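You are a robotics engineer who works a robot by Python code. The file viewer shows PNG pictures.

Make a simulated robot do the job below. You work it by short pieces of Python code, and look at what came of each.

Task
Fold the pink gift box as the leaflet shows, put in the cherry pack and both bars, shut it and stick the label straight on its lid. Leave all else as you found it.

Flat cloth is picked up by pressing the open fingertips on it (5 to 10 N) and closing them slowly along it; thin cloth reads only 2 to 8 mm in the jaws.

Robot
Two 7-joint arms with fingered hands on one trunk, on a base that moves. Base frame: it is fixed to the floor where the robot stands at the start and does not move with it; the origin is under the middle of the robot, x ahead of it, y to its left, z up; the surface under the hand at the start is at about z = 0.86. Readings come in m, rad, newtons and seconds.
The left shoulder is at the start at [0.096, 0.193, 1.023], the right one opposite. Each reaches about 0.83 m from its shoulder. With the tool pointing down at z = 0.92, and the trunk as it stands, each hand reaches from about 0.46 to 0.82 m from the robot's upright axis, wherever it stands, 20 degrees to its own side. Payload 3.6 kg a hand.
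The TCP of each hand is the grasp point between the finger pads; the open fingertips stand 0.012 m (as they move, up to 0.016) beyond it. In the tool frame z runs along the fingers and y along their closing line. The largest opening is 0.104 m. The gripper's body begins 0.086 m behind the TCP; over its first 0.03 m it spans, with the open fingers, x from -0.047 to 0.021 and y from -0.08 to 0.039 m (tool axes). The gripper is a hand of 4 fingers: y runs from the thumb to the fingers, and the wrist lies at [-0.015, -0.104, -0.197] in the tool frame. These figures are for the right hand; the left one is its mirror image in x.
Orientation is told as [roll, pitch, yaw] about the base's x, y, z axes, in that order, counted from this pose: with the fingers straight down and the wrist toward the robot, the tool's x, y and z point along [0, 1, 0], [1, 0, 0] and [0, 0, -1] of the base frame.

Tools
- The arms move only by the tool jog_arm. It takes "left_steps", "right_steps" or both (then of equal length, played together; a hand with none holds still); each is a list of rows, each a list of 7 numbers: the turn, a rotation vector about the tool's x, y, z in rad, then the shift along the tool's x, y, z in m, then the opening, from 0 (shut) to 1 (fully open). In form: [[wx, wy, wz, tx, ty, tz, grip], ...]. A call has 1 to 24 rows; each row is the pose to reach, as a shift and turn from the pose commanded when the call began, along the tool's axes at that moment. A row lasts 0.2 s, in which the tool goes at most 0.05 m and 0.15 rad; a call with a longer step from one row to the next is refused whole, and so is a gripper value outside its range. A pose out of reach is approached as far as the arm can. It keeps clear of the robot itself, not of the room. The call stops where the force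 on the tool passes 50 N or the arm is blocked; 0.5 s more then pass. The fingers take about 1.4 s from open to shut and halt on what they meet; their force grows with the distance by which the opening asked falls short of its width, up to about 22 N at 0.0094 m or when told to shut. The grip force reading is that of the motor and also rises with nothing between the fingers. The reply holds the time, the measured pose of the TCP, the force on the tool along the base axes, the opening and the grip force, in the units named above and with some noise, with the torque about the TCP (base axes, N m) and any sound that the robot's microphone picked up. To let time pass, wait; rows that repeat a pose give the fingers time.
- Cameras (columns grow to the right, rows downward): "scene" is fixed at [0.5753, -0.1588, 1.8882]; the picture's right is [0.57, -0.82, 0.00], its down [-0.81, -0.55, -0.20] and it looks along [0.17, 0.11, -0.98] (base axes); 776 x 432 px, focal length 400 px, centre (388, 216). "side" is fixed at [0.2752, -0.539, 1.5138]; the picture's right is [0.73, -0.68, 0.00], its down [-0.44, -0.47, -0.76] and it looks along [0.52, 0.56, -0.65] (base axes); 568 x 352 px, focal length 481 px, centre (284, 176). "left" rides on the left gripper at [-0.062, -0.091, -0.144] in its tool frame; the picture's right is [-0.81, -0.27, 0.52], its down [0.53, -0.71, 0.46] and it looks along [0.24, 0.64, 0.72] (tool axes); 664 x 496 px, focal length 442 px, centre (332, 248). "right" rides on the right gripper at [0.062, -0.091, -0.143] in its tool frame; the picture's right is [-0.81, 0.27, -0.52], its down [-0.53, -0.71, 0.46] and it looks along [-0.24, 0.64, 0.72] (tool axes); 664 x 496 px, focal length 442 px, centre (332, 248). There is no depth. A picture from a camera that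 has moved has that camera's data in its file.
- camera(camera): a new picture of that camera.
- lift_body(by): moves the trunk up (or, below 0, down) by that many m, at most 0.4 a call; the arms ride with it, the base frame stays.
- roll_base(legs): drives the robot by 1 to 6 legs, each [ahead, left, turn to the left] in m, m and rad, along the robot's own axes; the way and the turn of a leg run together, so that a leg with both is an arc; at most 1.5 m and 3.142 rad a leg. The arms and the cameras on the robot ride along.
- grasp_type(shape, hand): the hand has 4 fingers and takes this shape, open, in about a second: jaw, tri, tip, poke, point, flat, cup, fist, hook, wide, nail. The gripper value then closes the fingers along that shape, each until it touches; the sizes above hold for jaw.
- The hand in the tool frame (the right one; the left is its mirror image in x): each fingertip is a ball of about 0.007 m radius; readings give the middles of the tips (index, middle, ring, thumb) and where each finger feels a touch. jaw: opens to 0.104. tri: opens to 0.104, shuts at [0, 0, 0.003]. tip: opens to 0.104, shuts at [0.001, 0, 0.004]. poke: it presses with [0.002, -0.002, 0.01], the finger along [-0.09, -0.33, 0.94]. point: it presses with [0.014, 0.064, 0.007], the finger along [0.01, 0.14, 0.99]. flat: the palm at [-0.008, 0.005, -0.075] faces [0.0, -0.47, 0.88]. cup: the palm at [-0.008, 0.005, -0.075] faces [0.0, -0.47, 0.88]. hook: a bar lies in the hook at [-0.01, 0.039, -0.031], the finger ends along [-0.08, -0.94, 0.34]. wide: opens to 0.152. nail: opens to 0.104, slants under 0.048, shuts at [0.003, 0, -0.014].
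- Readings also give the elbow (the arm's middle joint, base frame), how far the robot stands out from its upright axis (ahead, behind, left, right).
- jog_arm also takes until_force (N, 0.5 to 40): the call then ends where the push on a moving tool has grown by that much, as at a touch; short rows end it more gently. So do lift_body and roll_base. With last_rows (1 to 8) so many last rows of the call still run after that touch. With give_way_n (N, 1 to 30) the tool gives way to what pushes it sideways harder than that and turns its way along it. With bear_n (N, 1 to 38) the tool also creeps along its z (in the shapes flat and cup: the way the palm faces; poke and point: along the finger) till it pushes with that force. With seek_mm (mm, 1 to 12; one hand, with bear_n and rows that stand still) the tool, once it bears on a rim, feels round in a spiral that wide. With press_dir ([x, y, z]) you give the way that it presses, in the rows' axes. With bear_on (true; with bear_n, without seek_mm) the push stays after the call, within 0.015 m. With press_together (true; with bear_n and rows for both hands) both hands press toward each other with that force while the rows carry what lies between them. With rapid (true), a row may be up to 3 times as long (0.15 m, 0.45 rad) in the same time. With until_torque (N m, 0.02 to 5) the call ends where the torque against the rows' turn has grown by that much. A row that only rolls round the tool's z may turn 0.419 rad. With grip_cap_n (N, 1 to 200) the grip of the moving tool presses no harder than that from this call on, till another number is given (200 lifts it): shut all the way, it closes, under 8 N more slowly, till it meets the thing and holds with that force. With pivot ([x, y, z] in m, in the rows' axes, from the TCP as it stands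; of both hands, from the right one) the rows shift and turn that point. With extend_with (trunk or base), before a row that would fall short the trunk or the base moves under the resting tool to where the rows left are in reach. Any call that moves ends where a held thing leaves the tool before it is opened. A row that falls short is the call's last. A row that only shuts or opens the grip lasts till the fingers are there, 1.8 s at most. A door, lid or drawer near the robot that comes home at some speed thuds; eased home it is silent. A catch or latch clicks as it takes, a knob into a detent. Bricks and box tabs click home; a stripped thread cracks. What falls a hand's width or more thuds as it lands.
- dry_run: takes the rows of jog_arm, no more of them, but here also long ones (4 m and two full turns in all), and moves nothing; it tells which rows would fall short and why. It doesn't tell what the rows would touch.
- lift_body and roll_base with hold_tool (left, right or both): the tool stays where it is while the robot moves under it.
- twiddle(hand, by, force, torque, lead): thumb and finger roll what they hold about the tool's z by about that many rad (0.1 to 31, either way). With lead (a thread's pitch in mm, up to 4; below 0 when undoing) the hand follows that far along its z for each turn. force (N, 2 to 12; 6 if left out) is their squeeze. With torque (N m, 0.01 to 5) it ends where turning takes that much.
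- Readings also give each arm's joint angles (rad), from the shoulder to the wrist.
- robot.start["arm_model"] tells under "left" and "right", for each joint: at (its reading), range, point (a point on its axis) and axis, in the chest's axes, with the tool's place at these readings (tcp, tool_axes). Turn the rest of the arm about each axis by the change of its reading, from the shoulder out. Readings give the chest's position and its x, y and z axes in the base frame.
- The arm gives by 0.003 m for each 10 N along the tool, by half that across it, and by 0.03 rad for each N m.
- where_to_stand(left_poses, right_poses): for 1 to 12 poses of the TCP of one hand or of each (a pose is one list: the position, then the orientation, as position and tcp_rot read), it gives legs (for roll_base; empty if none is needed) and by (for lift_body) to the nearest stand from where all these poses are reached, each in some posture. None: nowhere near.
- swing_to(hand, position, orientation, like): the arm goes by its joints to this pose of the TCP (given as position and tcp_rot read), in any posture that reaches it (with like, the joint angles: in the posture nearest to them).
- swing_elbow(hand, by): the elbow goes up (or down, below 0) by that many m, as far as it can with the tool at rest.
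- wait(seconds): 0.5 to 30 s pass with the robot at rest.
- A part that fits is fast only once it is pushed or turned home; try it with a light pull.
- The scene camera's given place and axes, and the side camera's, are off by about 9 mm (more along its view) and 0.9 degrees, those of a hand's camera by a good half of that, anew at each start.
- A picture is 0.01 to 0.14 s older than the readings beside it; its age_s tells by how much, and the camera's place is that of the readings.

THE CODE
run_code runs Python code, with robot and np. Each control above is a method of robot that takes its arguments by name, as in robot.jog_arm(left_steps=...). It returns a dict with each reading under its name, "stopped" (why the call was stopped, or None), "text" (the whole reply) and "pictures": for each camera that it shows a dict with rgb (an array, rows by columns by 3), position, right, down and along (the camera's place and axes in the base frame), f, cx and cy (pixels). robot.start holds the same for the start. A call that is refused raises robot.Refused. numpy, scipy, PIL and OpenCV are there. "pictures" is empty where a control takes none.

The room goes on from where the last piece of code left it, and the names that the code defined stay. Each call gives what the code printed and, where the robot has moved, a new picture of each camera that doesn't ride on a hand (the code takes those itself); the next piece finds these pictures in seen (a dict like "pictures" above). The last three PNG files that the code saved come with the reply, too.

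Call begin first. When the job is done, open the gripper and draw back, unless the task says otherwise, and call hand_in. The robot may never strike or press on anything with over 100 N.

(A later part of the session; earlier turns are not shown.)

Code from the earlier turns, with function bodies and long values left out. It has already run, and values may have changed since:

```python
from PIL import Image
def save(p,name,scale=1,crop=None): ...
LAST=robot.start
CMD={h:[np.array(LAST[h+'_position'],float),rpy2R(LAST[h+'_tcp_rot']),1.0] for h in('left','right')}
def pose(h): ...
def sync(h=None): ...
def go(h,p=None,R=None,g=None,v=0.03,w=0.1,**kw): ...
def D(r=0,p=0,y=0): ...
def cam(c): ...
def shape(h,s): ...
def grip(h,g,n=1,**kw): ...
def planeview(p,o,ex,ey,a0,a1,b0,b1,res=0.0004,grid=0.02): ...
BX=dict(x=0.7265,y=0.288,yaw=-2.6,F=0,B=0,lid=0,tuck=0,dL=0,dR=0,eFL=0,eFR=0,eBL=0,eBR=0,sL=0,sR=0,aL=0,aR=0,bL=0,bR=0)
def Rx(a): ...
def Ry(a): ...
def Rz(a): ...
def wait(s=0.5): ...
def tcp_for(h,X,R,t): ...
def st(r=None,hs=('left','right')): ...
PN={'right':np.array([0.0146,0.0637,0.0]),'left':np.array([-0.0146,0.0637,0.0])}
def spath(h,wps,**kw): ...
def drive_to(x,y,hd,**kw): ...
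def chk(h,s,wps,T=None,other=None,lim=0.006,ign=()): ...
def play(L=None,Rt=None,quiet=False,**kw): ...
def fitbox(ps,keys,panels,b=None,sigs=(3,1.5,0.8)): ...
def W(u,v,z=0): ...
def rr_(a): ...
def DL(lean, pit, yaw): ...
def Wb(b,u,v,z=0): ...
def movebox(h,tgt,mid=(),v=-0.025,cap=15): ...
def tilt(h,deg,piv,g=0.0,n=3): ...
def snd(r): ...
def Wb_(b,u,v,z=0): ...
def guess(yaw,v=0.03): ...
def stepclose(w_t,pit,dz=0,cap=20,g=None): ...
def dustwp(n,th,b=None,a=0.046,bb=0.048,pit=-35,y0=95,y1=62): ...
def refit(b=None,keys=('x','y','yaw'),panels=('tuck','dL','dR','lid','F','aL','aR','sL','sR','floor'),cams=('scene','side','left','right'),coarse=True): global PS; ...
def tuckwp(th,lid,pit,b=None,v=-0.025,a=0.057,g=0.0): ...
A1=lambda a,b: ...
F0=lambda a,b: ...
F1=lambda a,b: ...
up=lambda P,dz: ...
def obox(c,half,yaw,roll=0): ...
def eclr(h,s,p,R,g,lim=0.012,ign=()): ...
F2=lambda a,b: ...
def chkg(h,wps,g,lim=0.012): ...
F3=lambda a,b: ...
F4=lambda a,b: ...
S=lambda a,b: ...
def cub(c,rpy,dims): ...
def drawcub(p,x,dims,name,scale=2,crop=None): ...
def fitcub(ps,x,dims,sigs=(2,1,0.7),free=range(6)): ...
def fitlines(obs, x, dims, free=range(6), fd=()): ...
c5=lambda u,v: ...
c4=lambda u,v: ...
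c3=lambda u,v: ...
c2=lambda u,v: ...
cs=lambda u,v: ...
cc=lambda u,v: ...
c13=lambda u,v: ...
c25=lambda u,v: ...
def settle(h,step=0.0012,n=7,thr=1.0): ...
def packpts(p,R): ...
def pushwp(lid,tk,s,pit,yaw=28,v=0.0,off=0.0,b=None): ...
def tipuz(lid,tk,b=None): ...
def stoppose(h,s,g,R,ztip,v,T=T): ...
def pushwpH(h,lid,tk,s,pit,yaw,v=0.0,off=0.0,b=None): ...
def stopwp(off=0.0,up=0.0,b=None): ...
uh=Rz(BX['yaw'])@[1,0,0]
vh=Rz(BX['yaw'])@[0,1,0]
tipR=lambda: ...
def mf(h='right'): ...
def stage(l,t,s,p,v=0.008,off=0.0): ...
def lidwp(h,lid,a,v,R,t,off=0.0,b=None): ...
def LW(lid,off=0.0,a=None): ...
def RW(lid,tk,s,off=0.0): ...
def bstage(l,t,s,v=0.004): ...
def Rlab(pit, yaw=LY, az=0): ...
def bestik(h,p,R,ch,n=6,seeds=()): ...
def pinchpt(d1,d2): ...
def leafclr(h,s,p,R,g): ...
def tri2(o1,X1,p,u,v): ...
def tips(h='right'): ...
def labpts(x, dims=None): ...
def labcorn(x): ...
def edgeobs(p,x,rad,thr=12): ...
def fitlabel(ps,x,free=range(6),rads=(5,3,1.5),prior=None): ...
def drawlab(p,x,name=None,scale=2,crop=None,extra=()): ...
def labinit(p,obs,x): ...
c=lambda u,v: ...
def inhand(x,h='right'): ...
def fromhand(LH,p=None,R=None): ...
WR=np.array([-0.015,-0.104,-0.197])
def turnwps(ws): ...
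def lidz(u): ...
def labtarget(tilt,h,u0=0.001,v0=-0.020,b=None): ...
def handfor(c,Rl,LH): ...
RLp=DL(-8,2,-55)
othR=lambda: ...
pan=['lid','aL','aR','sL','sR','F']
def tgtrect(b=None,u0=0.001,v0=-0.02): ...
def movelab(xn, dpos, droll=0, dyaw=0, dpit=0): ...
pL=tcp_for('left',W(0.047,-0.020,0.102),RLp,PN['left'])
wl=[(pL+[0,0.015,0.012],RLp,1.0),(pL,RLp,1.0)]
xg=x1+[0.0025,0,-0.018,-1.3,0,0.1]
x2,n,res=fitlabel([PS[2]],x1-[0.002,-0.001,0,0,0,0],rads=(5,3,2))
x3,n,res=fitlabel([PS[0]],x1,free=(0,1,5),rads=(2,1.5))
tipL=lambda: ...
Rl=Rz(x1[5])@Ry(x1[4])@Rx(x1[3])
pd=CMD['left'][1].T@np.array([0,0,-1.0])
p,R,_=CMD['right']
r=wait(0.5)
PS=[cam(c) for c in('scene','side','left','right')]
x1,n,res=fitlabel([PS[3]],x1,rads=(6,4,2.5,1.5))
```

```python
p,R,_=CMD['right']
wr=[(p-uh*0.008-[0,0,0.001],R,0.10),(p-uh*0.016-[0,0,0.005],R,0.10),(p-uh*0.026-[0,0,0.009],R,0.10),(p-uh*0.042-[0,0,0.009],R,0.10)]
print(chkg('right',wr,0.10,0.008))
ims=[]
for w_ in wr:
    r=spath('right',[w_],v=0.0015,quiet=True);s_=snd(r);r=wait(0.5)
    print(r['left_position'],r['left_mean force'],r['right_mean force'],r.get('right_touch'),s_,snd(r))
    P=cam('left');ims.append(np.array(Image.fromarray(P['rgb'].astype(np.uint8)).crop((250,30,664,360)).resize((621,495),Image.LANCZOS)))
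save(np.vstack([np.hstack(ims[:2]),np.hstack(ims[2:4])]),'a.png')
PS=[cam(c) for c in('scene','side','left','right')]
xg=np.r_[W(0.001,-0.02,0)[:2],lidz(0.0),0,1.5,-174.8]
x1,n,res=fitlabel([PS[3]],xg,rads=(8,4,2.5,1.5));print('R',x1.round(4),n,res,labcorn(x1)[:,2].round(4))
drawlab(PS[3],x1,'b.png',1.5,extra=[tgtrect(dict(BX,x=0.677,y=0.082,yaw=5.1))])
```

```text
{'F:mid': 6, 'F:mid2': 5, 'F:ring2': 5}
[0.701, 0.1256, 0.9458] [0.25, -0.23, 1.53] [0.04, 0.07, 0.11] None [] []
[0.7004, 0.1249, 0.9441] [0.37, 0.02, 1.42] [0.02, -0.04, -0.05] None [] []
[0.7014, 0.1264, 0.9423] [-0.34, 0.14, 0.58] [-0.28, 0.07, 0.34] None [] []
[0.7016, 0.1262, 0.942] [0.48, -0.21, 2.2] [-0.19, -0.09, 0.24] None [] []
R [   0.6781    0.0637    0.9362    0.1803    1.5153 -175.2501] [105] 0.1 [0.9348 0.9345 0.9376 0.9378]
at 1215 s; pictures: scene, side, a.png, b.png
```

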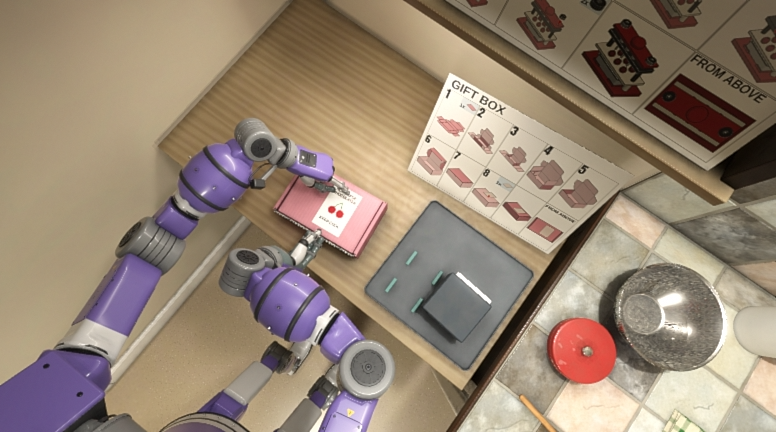

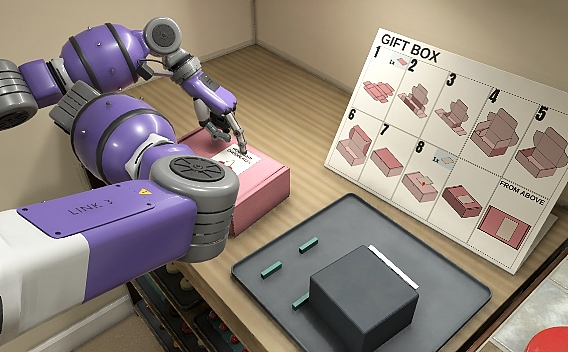

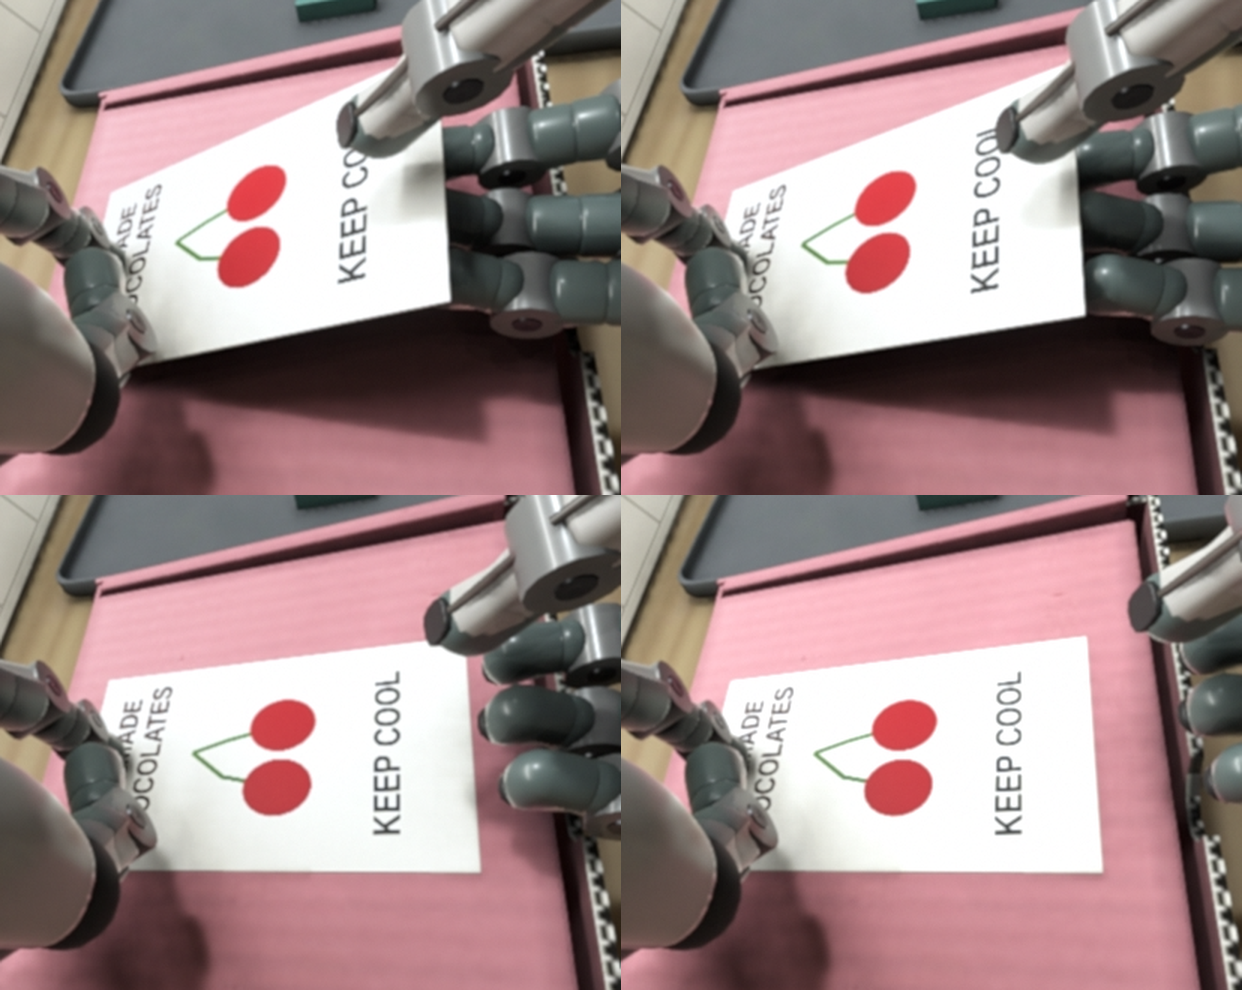

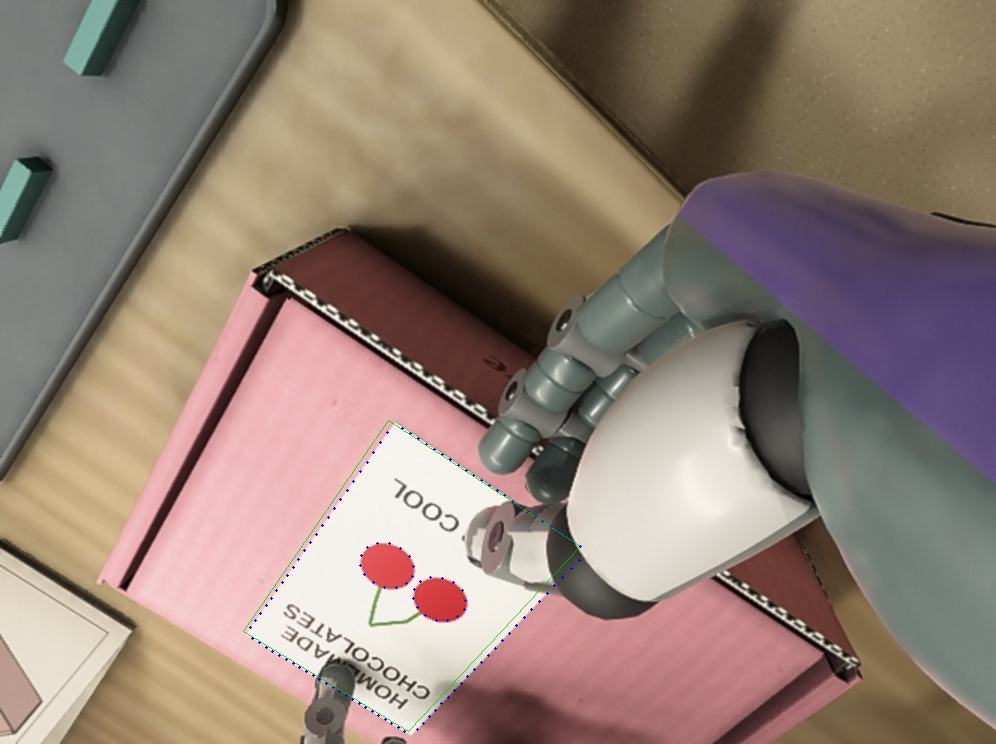

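```python
p,R,_=CMD['right'];spath('right',[(p-uh*0.02+[0,0,0.01],R,0.10),(p-uh*0.035+[0,-0.02,0.05],R,0.10)],v=0.015,quiet=True)
sync('left');CMD['left'][1]=RLp.copy()
pd=[float(v) for v in RLp.T@np.array([0,0,-1.0])]
def pressnow(N=8,n=12):
    r=grip('left',1.0,n,bear_n=N,press_dir=pd,quiet=True);s_=snd(r);r=wait(0.6);print('  pressed',r['left_position'],r['left_mean force'],r.get('left_touch'),s_,snd(r))
    CMD['left'][1]=RLp.copy()
    go('left',CMD['left'][0]+[0,0,0.012],RLp,v=0.004,quiet=True)
pressnow(8)
def pressat(u,v,N=8):
    X=W(u,v,0);X[2]=lidz(u)+0.0003
    a=tcp_for('left',X+[0,0,0.019],RLp,PN['left']);b=tcp_for('left',X+[0,0,0.0055],RLp,PN['left'])
    c=chk('left','point',[(a,RLp,1.0),(b,RLp,1.0)],other=othR(),lim=0.012,ign=('lid:idxT','B:idxT','F:idxT','tuck:idxT'))
    if c: print(c)
    spath('left',[(a,RLp,1.0)],v=0.015,quiet=True);spath('left',[(b,RLp,1.0)],v=0.004,quiet=True);print(u,v,LAST['left_contact_force']);pressnow(N)
pressat(0.001,-0.019,9)
PS=[cam(c) for c in('scene','side','left','right')]
x1,n,res=fitlabel([PS[3]],x1,rads=(5,2.5,1.5));print('R',x1.round(4),n,res,fitbox(PS[3:],['x','y','yaw'],pan,BX,sigs=(1.5,0.8)))
save(PS[3],'a.png',1.5);save(PS[2],'b.png',1.5)
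```

```text
pressed [0.6994, 0.1253, 0.9401] [-2.24, 1.47, 7.69] [[-0.0108, 0.0682, 0.0048], None, None, None] [] []
0.001 -0.019 [-0.8, 2.0, 5.2]
  pressed [0.6536, 0.1237, 0.9385] [-2.22, 1.98, 7.68] [[-0.0113, 0.0686, 0.005], None, None, None] [] []
numpy/_core/fromnumeric.py:3860: RuntimeWarning: Mean of empty slice.
  return _methods._mean(a, axis=axis, dtype=dtype,
numpy/_core/_methods.py:144: RuntimeWarning: invalid value encountered in scalar divide
  ret = ret.dtype.type(ret / rcount)
R [   0.6781    0.0637    0.9362    0.1803    1.5153 -175.2501] [0] nan {'x': 0.6747, 'y': 0.0816, 'yaw': 4.5}
at 1228 s; pictures: scene, side, a.png, b.png
```

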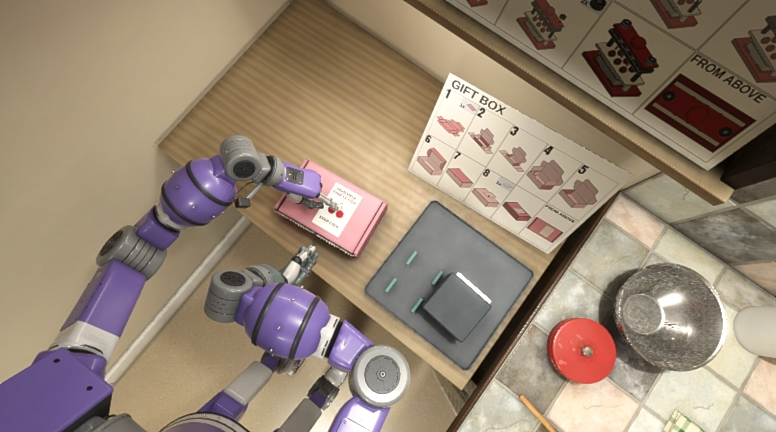

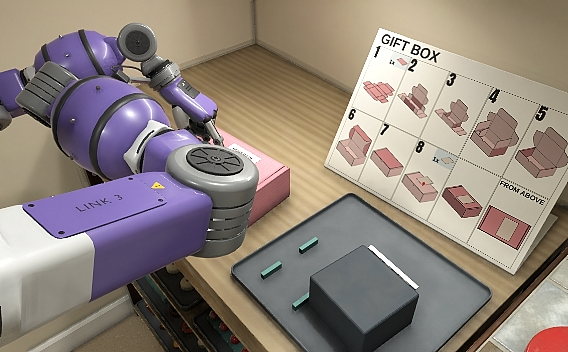

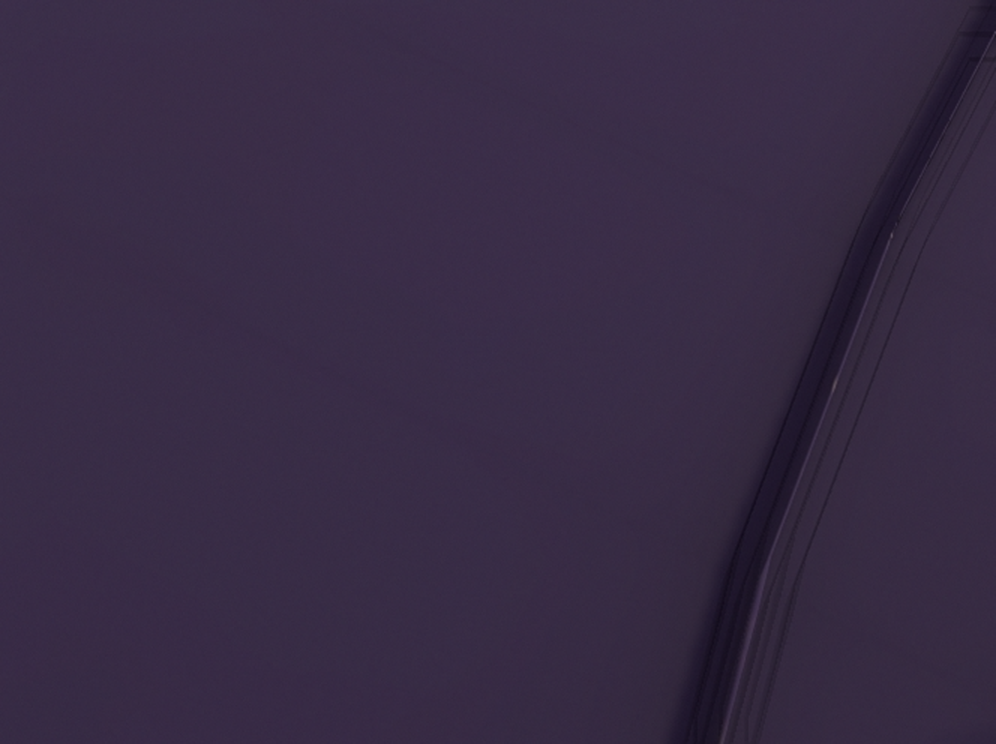

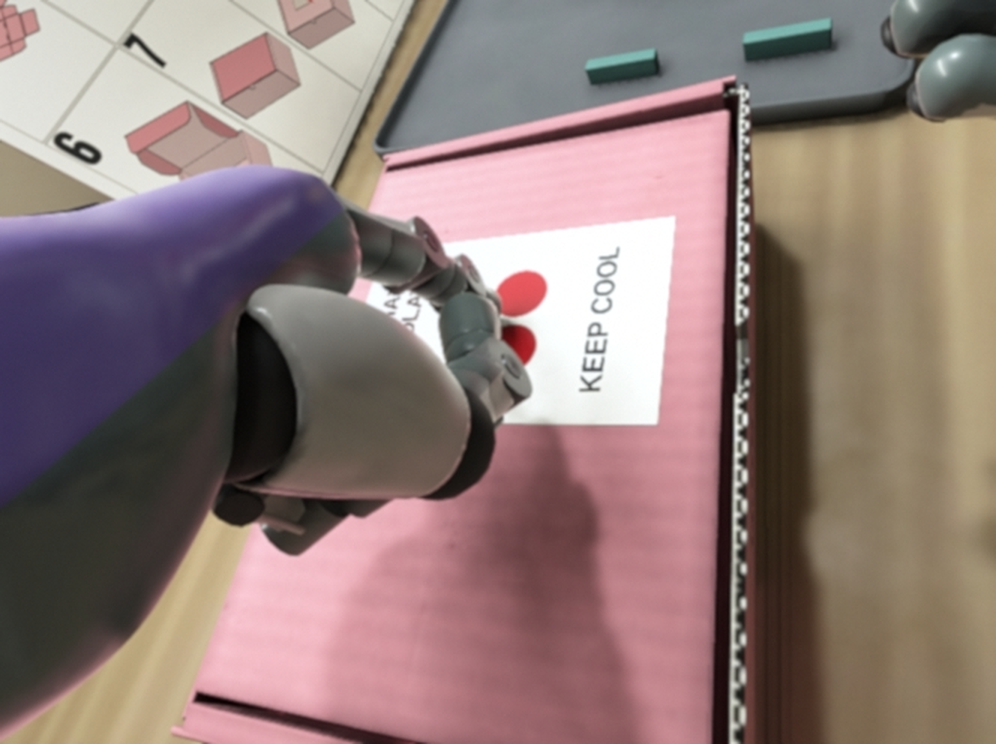

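```python
print(mf('right'),LAST['right_joint angles'],LAST['right_elbow'],pose('right')[0]+pose('right')[1]@WR)
tb=turnwps([((0.53,-0.06,1.21),55,145),((0.58,-0.14,1.23),45,100),((0.60,-0.20,1.24),30,55),((0.58,-0.24,1.24),10,15)])
for t in tb:
    t=(t[0],t[1],0.1);print(t[0].round(3),chk('right','jaw',[t],other=('left','point',*pose('left')),lim=0.03))
    r=spath('right',[t],v=0.025,w=0.1,quiet=True);print(LAST['right_joint angles'],LAST['right_elbow'],r['right_contact_force'],snd(r))
print(mf('right'));save(cam('right'),'a.png')
```

```text
([0.18, -0.16, -0.21], None) [1.487, 0.0, -1.573, 1.806, 0.756, -1.85, -1.511] [0.4641, -0.2197, 1.1739] [0.4249 0.0638 1.1895]
[ 0.598 -0.139  1.012] {}
[1.566, 0.384, -1.487, 1.826, 1.063, -1.792, -1.103] [0.4579, -0.342, 1.2043] [0.3, -0.4, -0.4] []
[ 0.566 -0.208  1.018] {}
[1.597, 0.565, -1.424, 1.754, 1.346, -1.763, -0.538] [0.4444, -0.3927, 1.2214] [0.0, -0.2, 0.5] []
[ 0.575 -0.192  1.018] {}
[1.504, 0.675, -1.257, 1.723, 1.375, -1.585, 0.073] [0.4233, -0.424, 1.2068] [-0.5, -0.3, -0.6] []
[ 0.64  -0.198  1.029] {}
[1.422, 0.798, -1.164, 1.829, 1.059, -1.351, 0.726] [0.3901, -0.456, 1.1978] [0.1, 0.3, 0.2] []
([0.4, 0.21, -0.15], None)
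at 1237 s; pictures: scene, side, a.png
```

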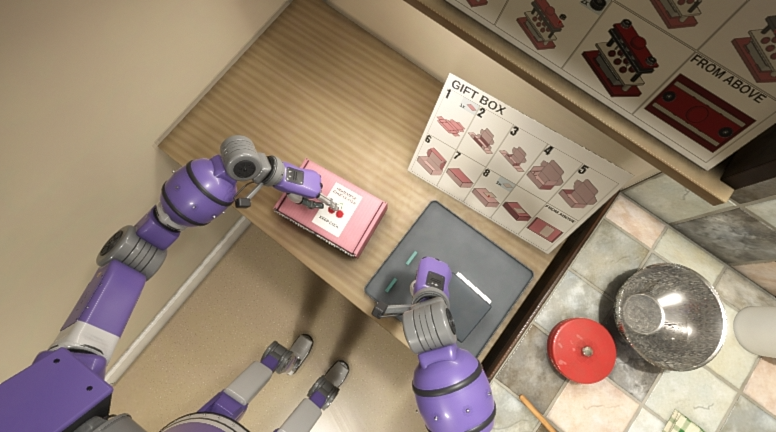

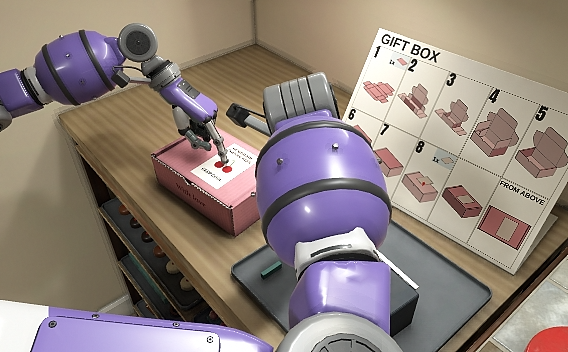

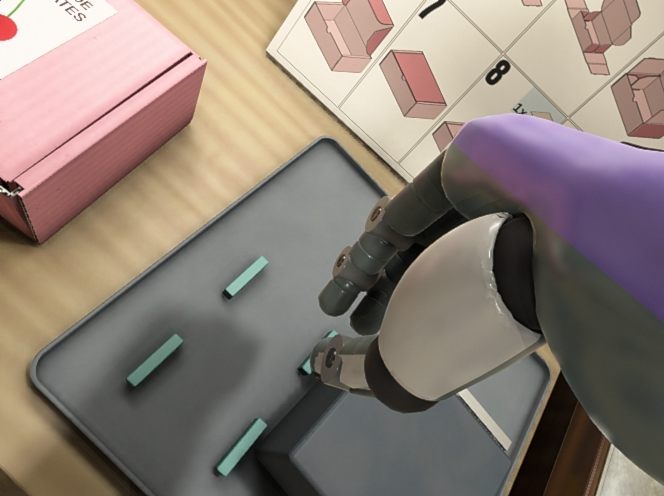

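```python
spath('right',[(np.array([0.63,-0.10,1.04]),D(0,0,42),0.1)],quiet=True)
RLp=DL(-2,8,-50);pd=[float(v) for v in RLp.T@np.array([0,0,-1.0])]
spath('left',[(tcp_for('left',W(0.001,-0.019,0.097),RLp,PN['left']),RLp,1.0)],quiet=True)
def pressat(u,v,N=8):
    X=W(u,v,0);X[2]=lidz(u)+0.0003
    a=tcp_for('left',X+[0,0,0.019],RLp,PN['left']);b=tcp_for('left',X+[0,0,0.0075],RLp,PN['left'])
    c=chk('left','point',[(a,RLp,1.0),(b,RLp,1.0)],other=othR(),lim=0.012,ign=('idxT',))
    if c: print(c)
    spath('left',[(a,RLp,1.0)],v=0.015,quiet=True);spath('left',[(b,RLp,1.0)],v=0.004,quiet=True);print(u,v,LAST['left_contact_force']);pressnow(N,10)
for u,v in[(0.046,0.007),(0.046,-0.045),(0.001,-0.045),(-0.044,-0.045),(-0.044,-0.019),(-0.044,0.007),(0.001,0.007)]: pressat(u,v,8)
PS=[cam(c) for c in('scene','side','left','right')]
x1,n,res=fitlabel([PS[3]],np.r_[0.677,0.063,0.935,0,1.5,-175.2],rads=(8,5,2.5,1.5));print('R',x1.round(4),n,res,fitbox(PS[3:],['x','y','yaw'],pan,BX,sigs=(1.5,0.8)))
save(PS[3],'a.png',1.5);save(PS[2],'b.png',1.5)
```

```text
0.046 0.007 [-0.7, 2.0, 4.0]
  pressed [0.6925, 0.1517, 0.9483] [-2.2, 0.83, 7.24] [[-0.0113, 0.0692, 0.005], None, None, None] [] []
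0.046 -0.045 [-0.9, 1.2, 5.1]
  pressed [0.6951, 0.0992, 0.9495] [-2.36, 1.49, 7.31] [[-0.0119, 0.0688, 0.0053], None, None, None] [] []
0.001 -0.045 [-1.8, 1.4, 7.4]
  pressed [0.6529, 0.0968, 0.9469] [-1.15, 2.02, 7.85] [[-0.0109, 0.0689, 0.0052], None, None, None] [] []
-0.044 -0.045 [-0.9, 0.4, 1.8]
  pressed [0.605, 0.09, 0.945] [-1.63, 0.77, 7.53] [[-0.011, 0.0683, 0.0049], None, None, None] [] []
-0.044 -0.019 [-0.3, 0.8, 3.6]
  pressed [0.6038, 0.1171, 0.9457] [-0.4, 0.98, 5.6] [[-0.0104, 0.0703, 0.0049], None, None, None] [] []
-0.044 0.007 [-1.3, 0.7, 4.5]
  pressed [0.6005, 0.1447, 0.9446] [-1.38, 1.51, 6.08] [[-0.0111, 0.069, 0.0044], None, None, None] [] []
0.001 0.007 [-0.1, 0.2, 0.7]
  pressed [0.6467, 0.1466, 0.9479] [-0.97, 0.92, 6.68] [[-0.011, 0.0688, 0.0046], None, None, None] [] []
R [   0.6788    0.0626    0.9341    0.0352    1.9424 -175.2712] [120] 0.12 {'x': 0.6768, 'y': 0.0819, 'yaw': 5.2}
at 1281 s; pictures: scene, side, a.png, b.png
```

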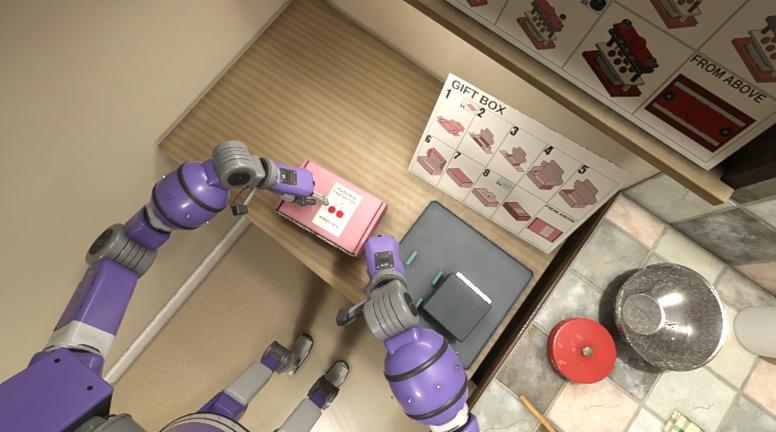

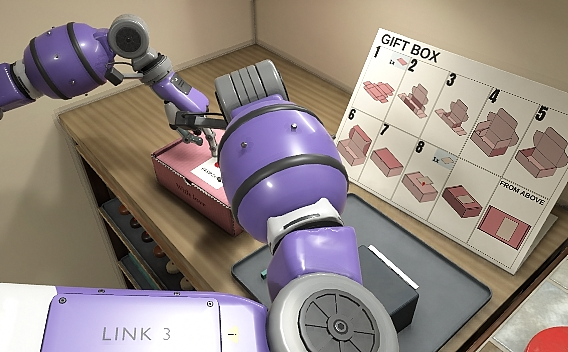

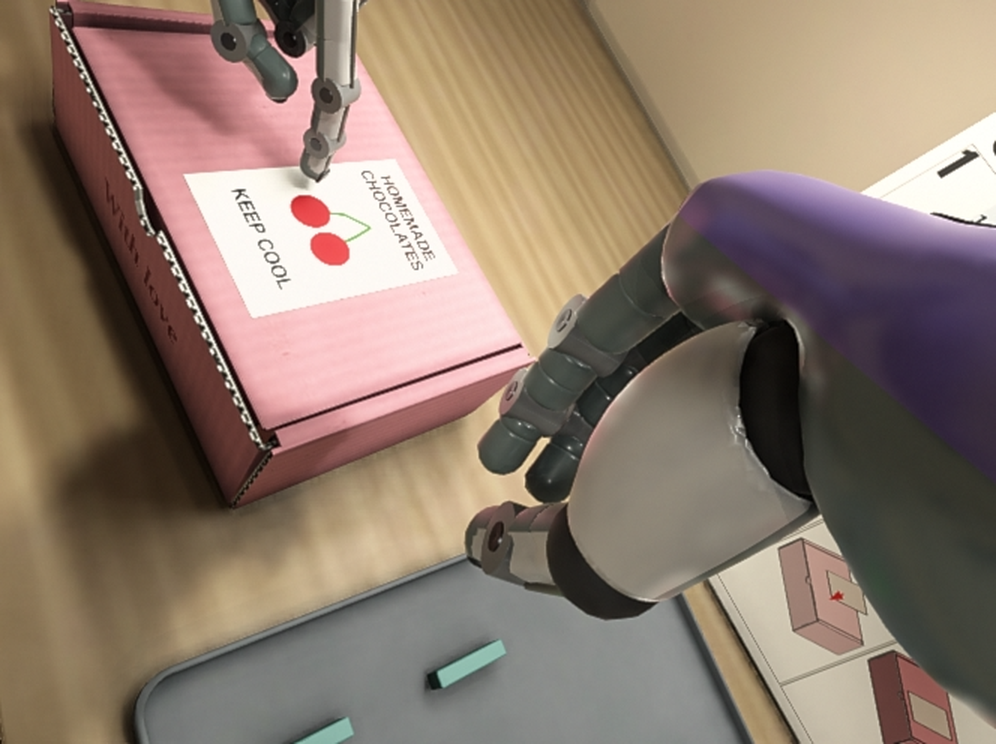

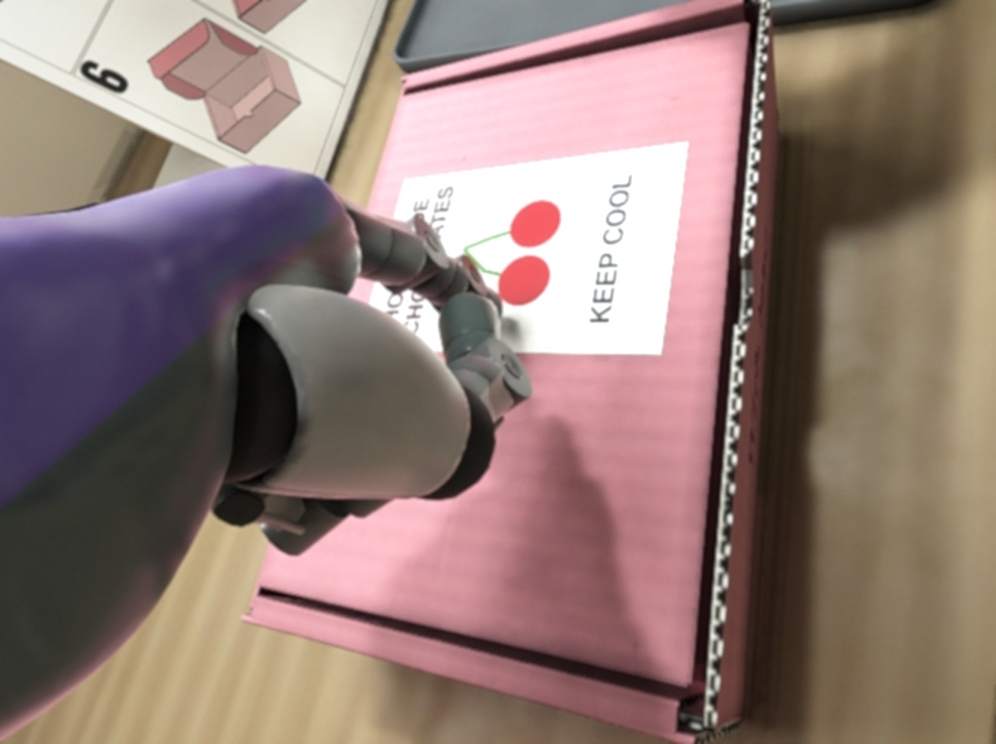

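```python
def rel():
    wait(0.5);P=cam('right');x,n,res=fitlabel([P],x1,rads=(8,4,2,1.5));b=fitbox([P],['x','y','yaw'],pan,BX,sigs=(3,1.5,0.8))
    d=Rz(-b['yaw'])@np.r_[x[0]-b['x'],x[1]-b['y'],0];print('label',x.round(4),'box',b,'rel mm',(d[:2]*1000).round(1),'yaw',round((x[5]+180-b['yaw']+180)%360-180,1));return P
P0=rel()
X=W(0.001,-0.015,0);X[2]=lidz(0.0)
spath('left',[(tcp_for('left',X+[0,0,0.02],RLp,PN['left']),RLp,1.0),(tcp_for('left',X+[0,0,0.0095],RLp,PN['left']),RLp,1.0)],v=0.006,quiet=True)
r=grip('left',1.0,6,bear_n=2.5,press_dir=pd,quiet=True);print(mf('left'))
for k in range(4):
    CMD['left'][1]=RLp.copy()
    r=go('left',CMD['left'][0]+vh*0.004,RLp,v=0.001,bear_n=2.5,press_dir=pd,quiet=True);print(pose('left')[0],mf('left'))
go('left',CMD['left'][0]+[0,0,0.02],RLp,v=0.005,quiet=True)
P1=rel()
save(np.hstack([P0['rgb'][:360,:380],P1['rgb'][:360,:380]]),'a.png',2)
```

```text
label [   0.6787    0.0624    0.9345    0.0578    1.8581 -175.3098] box {'x': 0.6769, 'y': 0.082, 'yaw': 5.3} rel mm [ -0.  -19.7] yaw -0.6
([-0.39, 0.09, 2.83], [[-0.011, 0.0681, 0.0056], None, None, None])
[0.6478 0.1296 0.9473] ([0.54, -0.98, 2.6], [[-0.0113, 0.068, 0.0047], None, None, None])
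[0.647  0.1343 0.9488] ([-0.19, -0.13, 2.72], [[-0.0101, 0.0664, 0.006], None, None, None])
[0.6474 0.139  0.949 ] ([-0.46, -0.73, 2.98], [[-0.0103, 0.0679, 0.0052], None, None, None])
[0.6462 0.1427 0.9478] ([-0.21, -1.11, 2.52], [[-0.0111, 0.0682, 0.0053], None, None, None])
label [   0.6785    0.0621    0.9349    0.0798    1.8236 -175.3225] box {'x': 0.6769, 'y': 0.0822, 'yaw': 5.3} rel mm [ -0.3 -20.1] yaw -0.6
at 1294 s; pictures: scene, side, a.png
```

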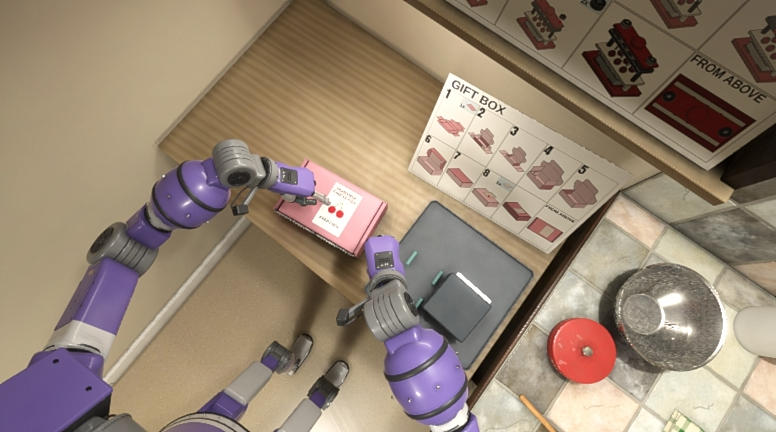

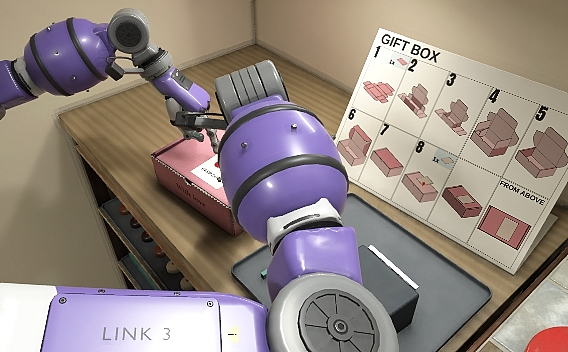

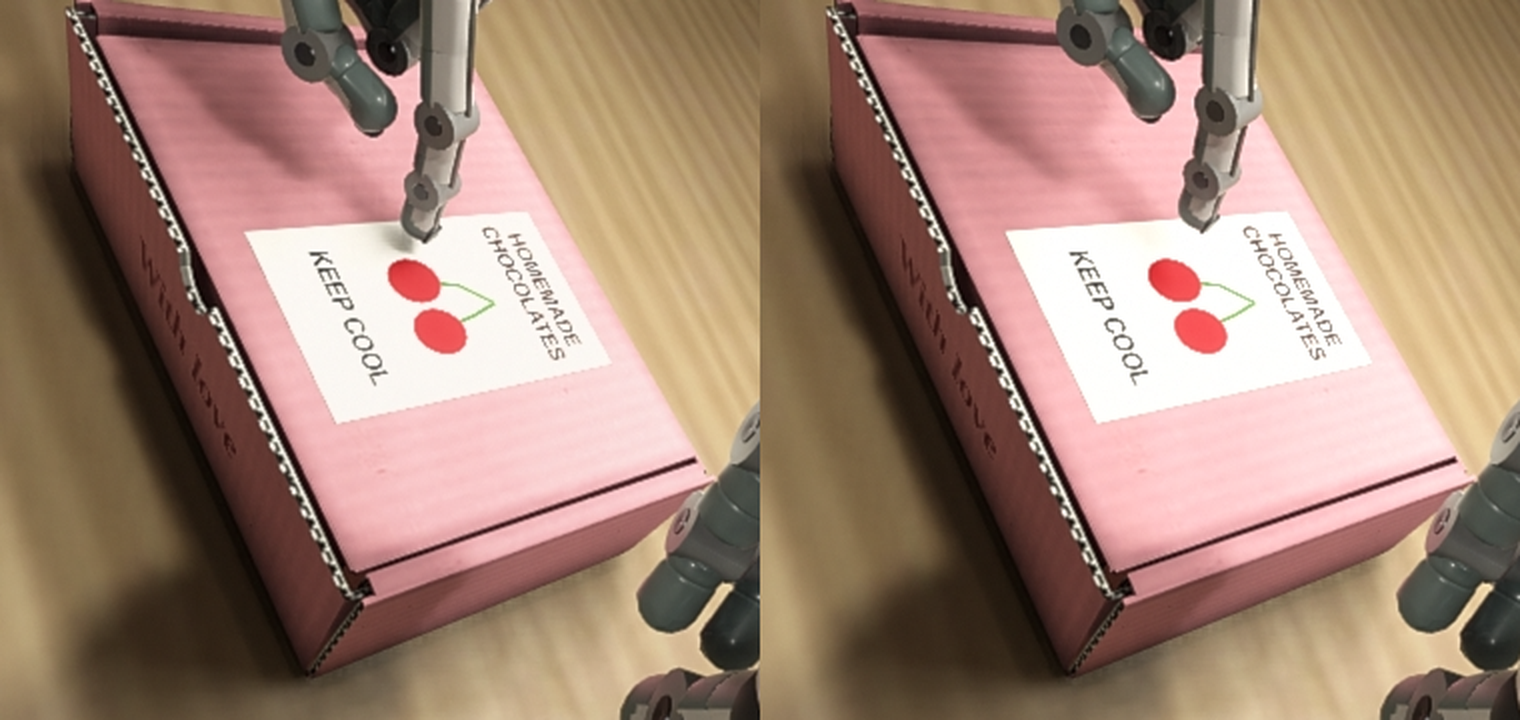

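```python
RLq=DL(-10,-8,-45);pdq=[float(v) for v in RLq.T@np.array([0,0,-1.0])]
X=W(0.001,-0.019,0);X[2]=lidz(0.0)
wl=[(tcp_for('left',X+[0,0,0.025],RLq,PN['left']),RLq,1.0),(tcp_for('left',X+[0,0,0.0075],RLq,PN['left']),RLq,1.0)]
print(chk('left','point',wl,other=othR(),lim=0.015))
spath('left',wl,v=0.006,quiet=True)
r=grip('left',1.0,8,bear_n=2.5,press_dir=pdq,quiet=True);print(mf('left'))
for k in range(4):
    CMD['left'][1]=RLq.copy()
    r=go('left',CMD['left'][0]+vh*0.003,RLq,v=0.001,bear_n=2.5,press_dir=pdq,quiet=True);print(pose('left')[0],mf('left'))
go('left',CMD['left'][0]+[0,0,0.02],RLq,v=0.005,quiet=True)
P2=rel()
save(np.hstack([P1['rgb'][:360,:380],P2['rgb'][:360,:380]]),'a.png',2)
```

```text
{'lid:idxT': 0, 'lid:th2': 11}
([0.95, -0.34, 2.37], [[-0.0131, 0.063, 0.0054], None, None, None])
[0.6438 0.121  0.9285] ([0.23, -0.77, 2.2], [[-0.0134, 0.0619, 0.0055], None, None, None])
[0.6422 0.1234 0.9272] ([-0.03, -0.76, 2.12], [[-0.013, 0.0618, 0.0049], None, None, None])
[0.6413 0.1264 0.9284] ([0.72, -1.15, 2.15], [[-0.0133, 0.0617, 0.0054], None, None, None])
[0.6412 0.129  0.9277] ([0.13, -0.92, 3.2], [[-0.0128, 0.0622, 0.0051], None, None, None])
label [   0.6785    0.0622    0.9348   -0.0297    1.9085 -175.3015] box {'x': 0.6769, 'y': 0.0821, 'yaw': 5.2} rel mm [ -0.2 -20. ] yaw -0.5
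at 1307 s; pictures: scene, side, a.png
```

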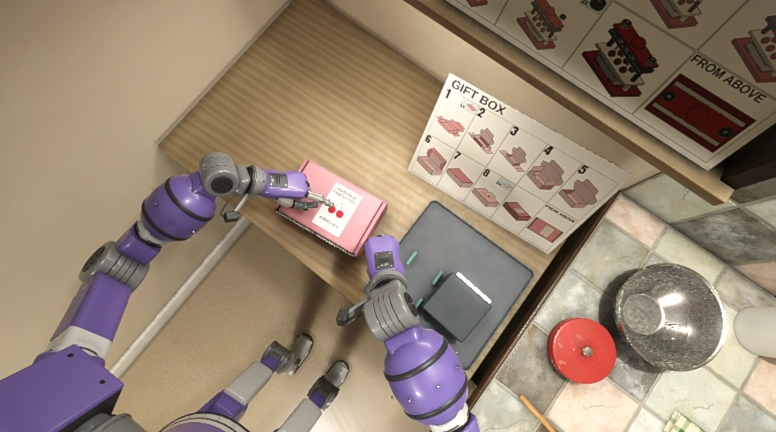

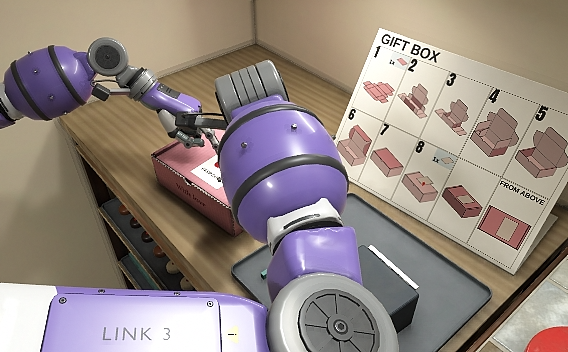

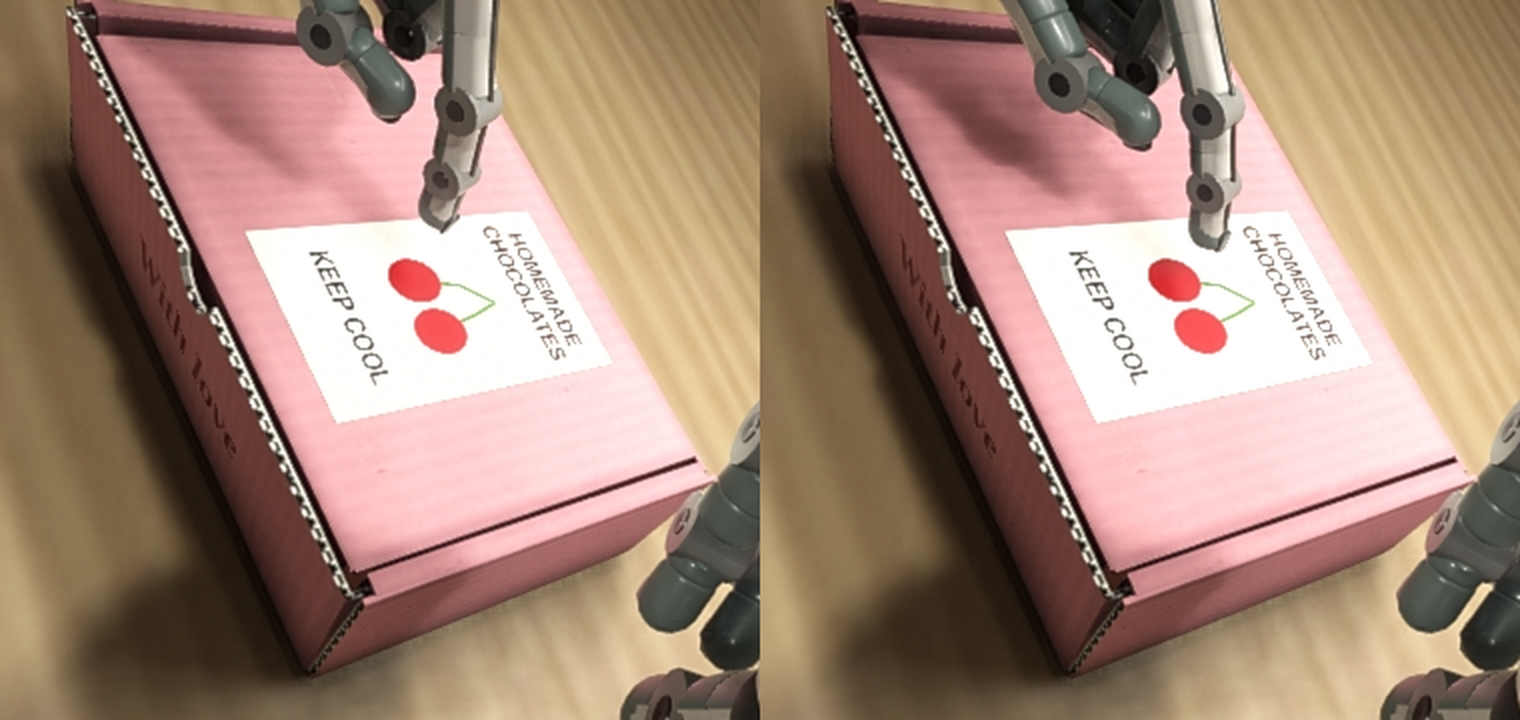

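```python
spath('left',[(tcp_for('left',W(0.02,-0.015,0.10),RLp,PN['left']),RLp,1.0)],v=0.012,quiet=True)
for v in(-0.045,-0.021,0.004):
    X=W(0.047,v,0);X[2]=lidz(0.047)
    spath('left',[(tcp_for('left',X+[0,0,0.022],RLp,PN['left']),RLp,1.0)],v=0.015,quiet=True)
    spath('left',[(tcp_for('left',X+[0,0,0.0095],RLp,PN['left']),RLp,1.0)],v=0.004,quiet=True)
    grip('left',1.0,6,bear_n=6,press_dir=pd,quiet=True);CMD['left'][1]=RLp.copy()
    wp=[(CMD['left'][0]-uh*0.094-[0,0,0.003],RLp,1.0)]
    r=spath('left',wp,v=0.004,bear_n=6,press_dir=pd,quiet=True);print(v,pose('left')[0],mf('left'),snd(r))
    go('left',CMD['left'][0]+[0,0,0.02],RLp,v=0.006,quiet=True)
spath('left',[(CMD['left'][0]+[0,0.02,0.05],DL(-2,0,-45),1.0),(np.array([0.62,0.27,1.05]),D(0,-5,-40),1.0)])
P3=rel();save(P3,'a.png',1.5);save(cam('left'),'b.png',1.5)
```

```text
-0.045 [0.6054 0.0922 0.9464] ([1.15, 0.27, 4.49], [[-0.0107, 0.0697, 0.0055], None, None, None]) []
-0.021 [0.6016 0.1145 0.9465] ([1.47, 0.47, 5.89], [[-0.0097, 0.0684, 0.0044], None, None, None]) []
0.004 [0.5993 0.1387 0.9469] ([1.9, 0.33, 6.85], [[-0.0107, 0.0691, 0.0047], None, None, None]) []
L p [0.6202 0.2701 1.0489] rpy [ -0.1  -4.1 -40.2] F [0.1, 0.9, -0.5] w 0.0001 gf 0.1 elb [0.27 0.39 1.14]
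    ['stops so far: 2']
label [   0.6783    0.062     0.9348    0.1175    1.744  -175.2788] box {'x': 0.6768, 'y': 0.0825, 'yaw': 5.4} rel mm [ -0.4 -20.5] yaw -0.7
at 1344 s; pictures: scene, side, a.png, b.png
```

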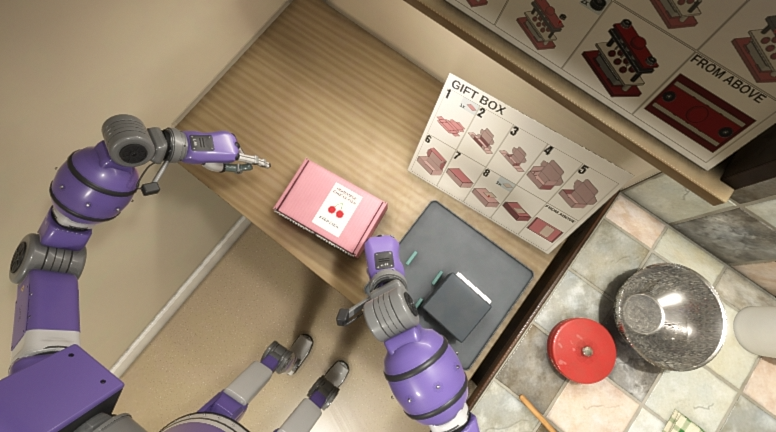

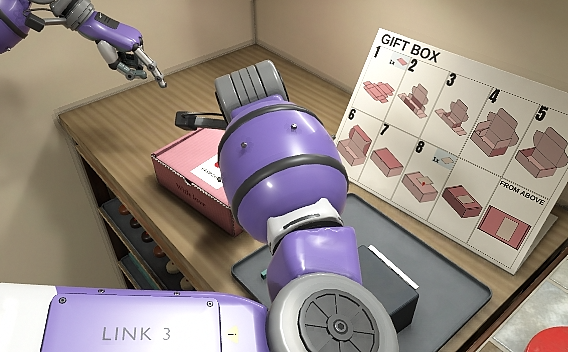

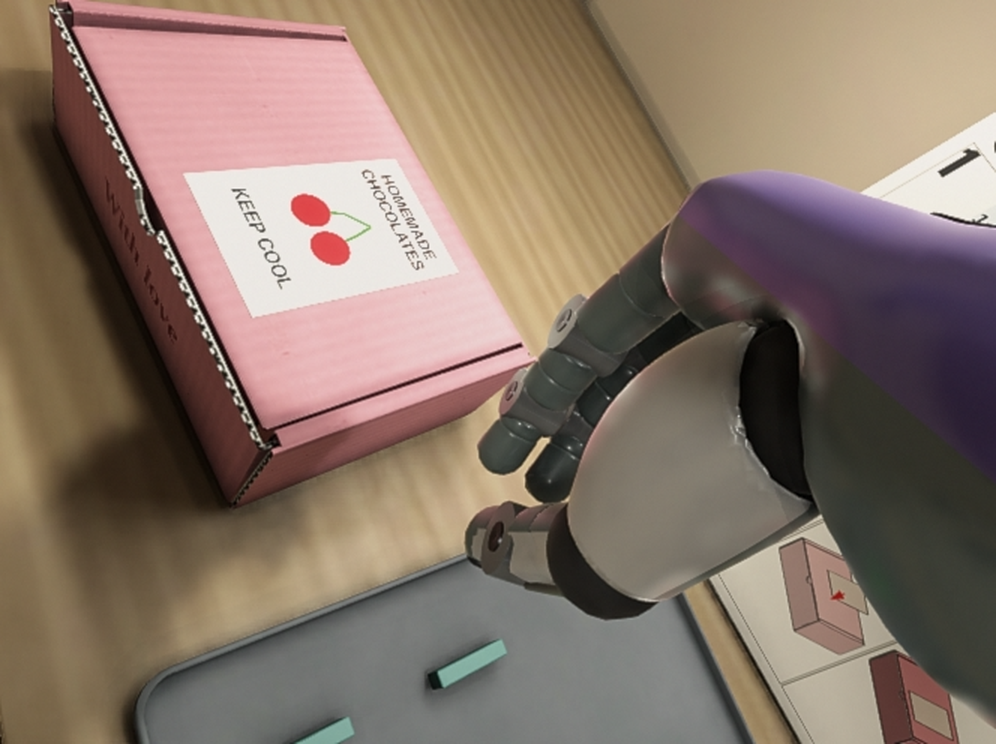

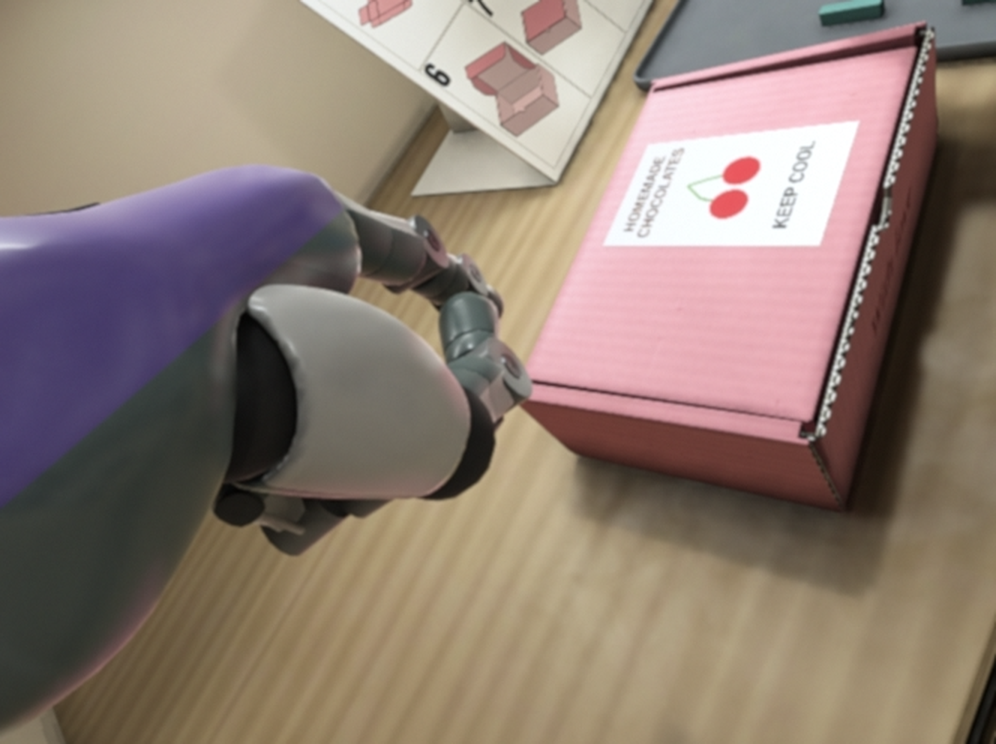

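```python
wait(20);P4=rel()
spath('right',[(np.array([0.62,-0.22,1.07]),D(0,-10,10),0.1)],quiet=True)
spath('left',[(np.array([0.62,0.28,1.08]),D(0,-12,-15),1.0)],quiet=True)
shape('left','jaw');shape('right','jaw');sync();grip('right',1.0,2,quiet=True)
drive_to(-0.03,-0.06,0.0)
wait(15);st()
Ps=cam('scene');Pd=cam('side')
S0=robot.start['pictures']
save(np.vstack([S0['scene']['rgb'],Ps['rgb']]),'a.png',1.4);save(np.vstack([S0['side']['rgb'],Pd['rgb']]),'b.png',1.8)
Rb_=Rz(BX['yaw']);im=planeview(Ps,W(0,0,0.073),-Rb_[:,1],-Rb_[:,0],-0.15,0.15,-0.11,0.11,0.0004,0);im.save('c.png')
```

```text
label [   0.6784    0.0622    0.9347    0.0857    1.732  -175.2821] box {'x': 0.6768, 'y': 0.0826, 'yaw': 5.4} rel mm [ -0.4 -20.5] yaw -0.7
L p [0.4498 0.2787 1.0771] rpy [  0.3 -11.2 -15.7] F [0.2, -0.2, 0.0] w 0.0984 gf 0.1 elb [0.06 0.41 1.14]
R p [ 0.4482 -0.2183  1.0697] rpy [ 0.1 -9.9 10. ] F [0.8, -0.1, 0.6] w 0.0981 gf 0.1 elb [ 0.17 -0.5   1.2 ]
    ['left_mean force: [0.28, 0.25, -0.02]', 'right_mean force: [-0.07, 0.13, -0.23]', 'stops so far: 2']
None [-0.0377, -0.0567, 0.007] [0.559, 0.26, 0.541, 0.513] [-0.0226 -0.0583  1.2858]
L p [0.4497 0.2787 1.0771] rpy [  0.3 -11.2 -15.7] F [-0.6, 0.5, -0.5] w 0.0984 gf 0.1 elb [0.06 0.41 1.14]
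R p [ 0.4481 -0.2183  1.0697] rpy [ 0.1 -9.9 10. ] F [-0.4, 0.3, -0.9] w 0.0981 gf 0.0 elb [ 0.17 -0.5   1.2 ]
    ['left_mean force: [-0.01, -0.05, 0.03]', 'right_mean force: [0.02, -0.04, 0.05]', 'stops so far: 2']
at 1387 s; pictures: scene, side, a.png, b.png, c.png
```

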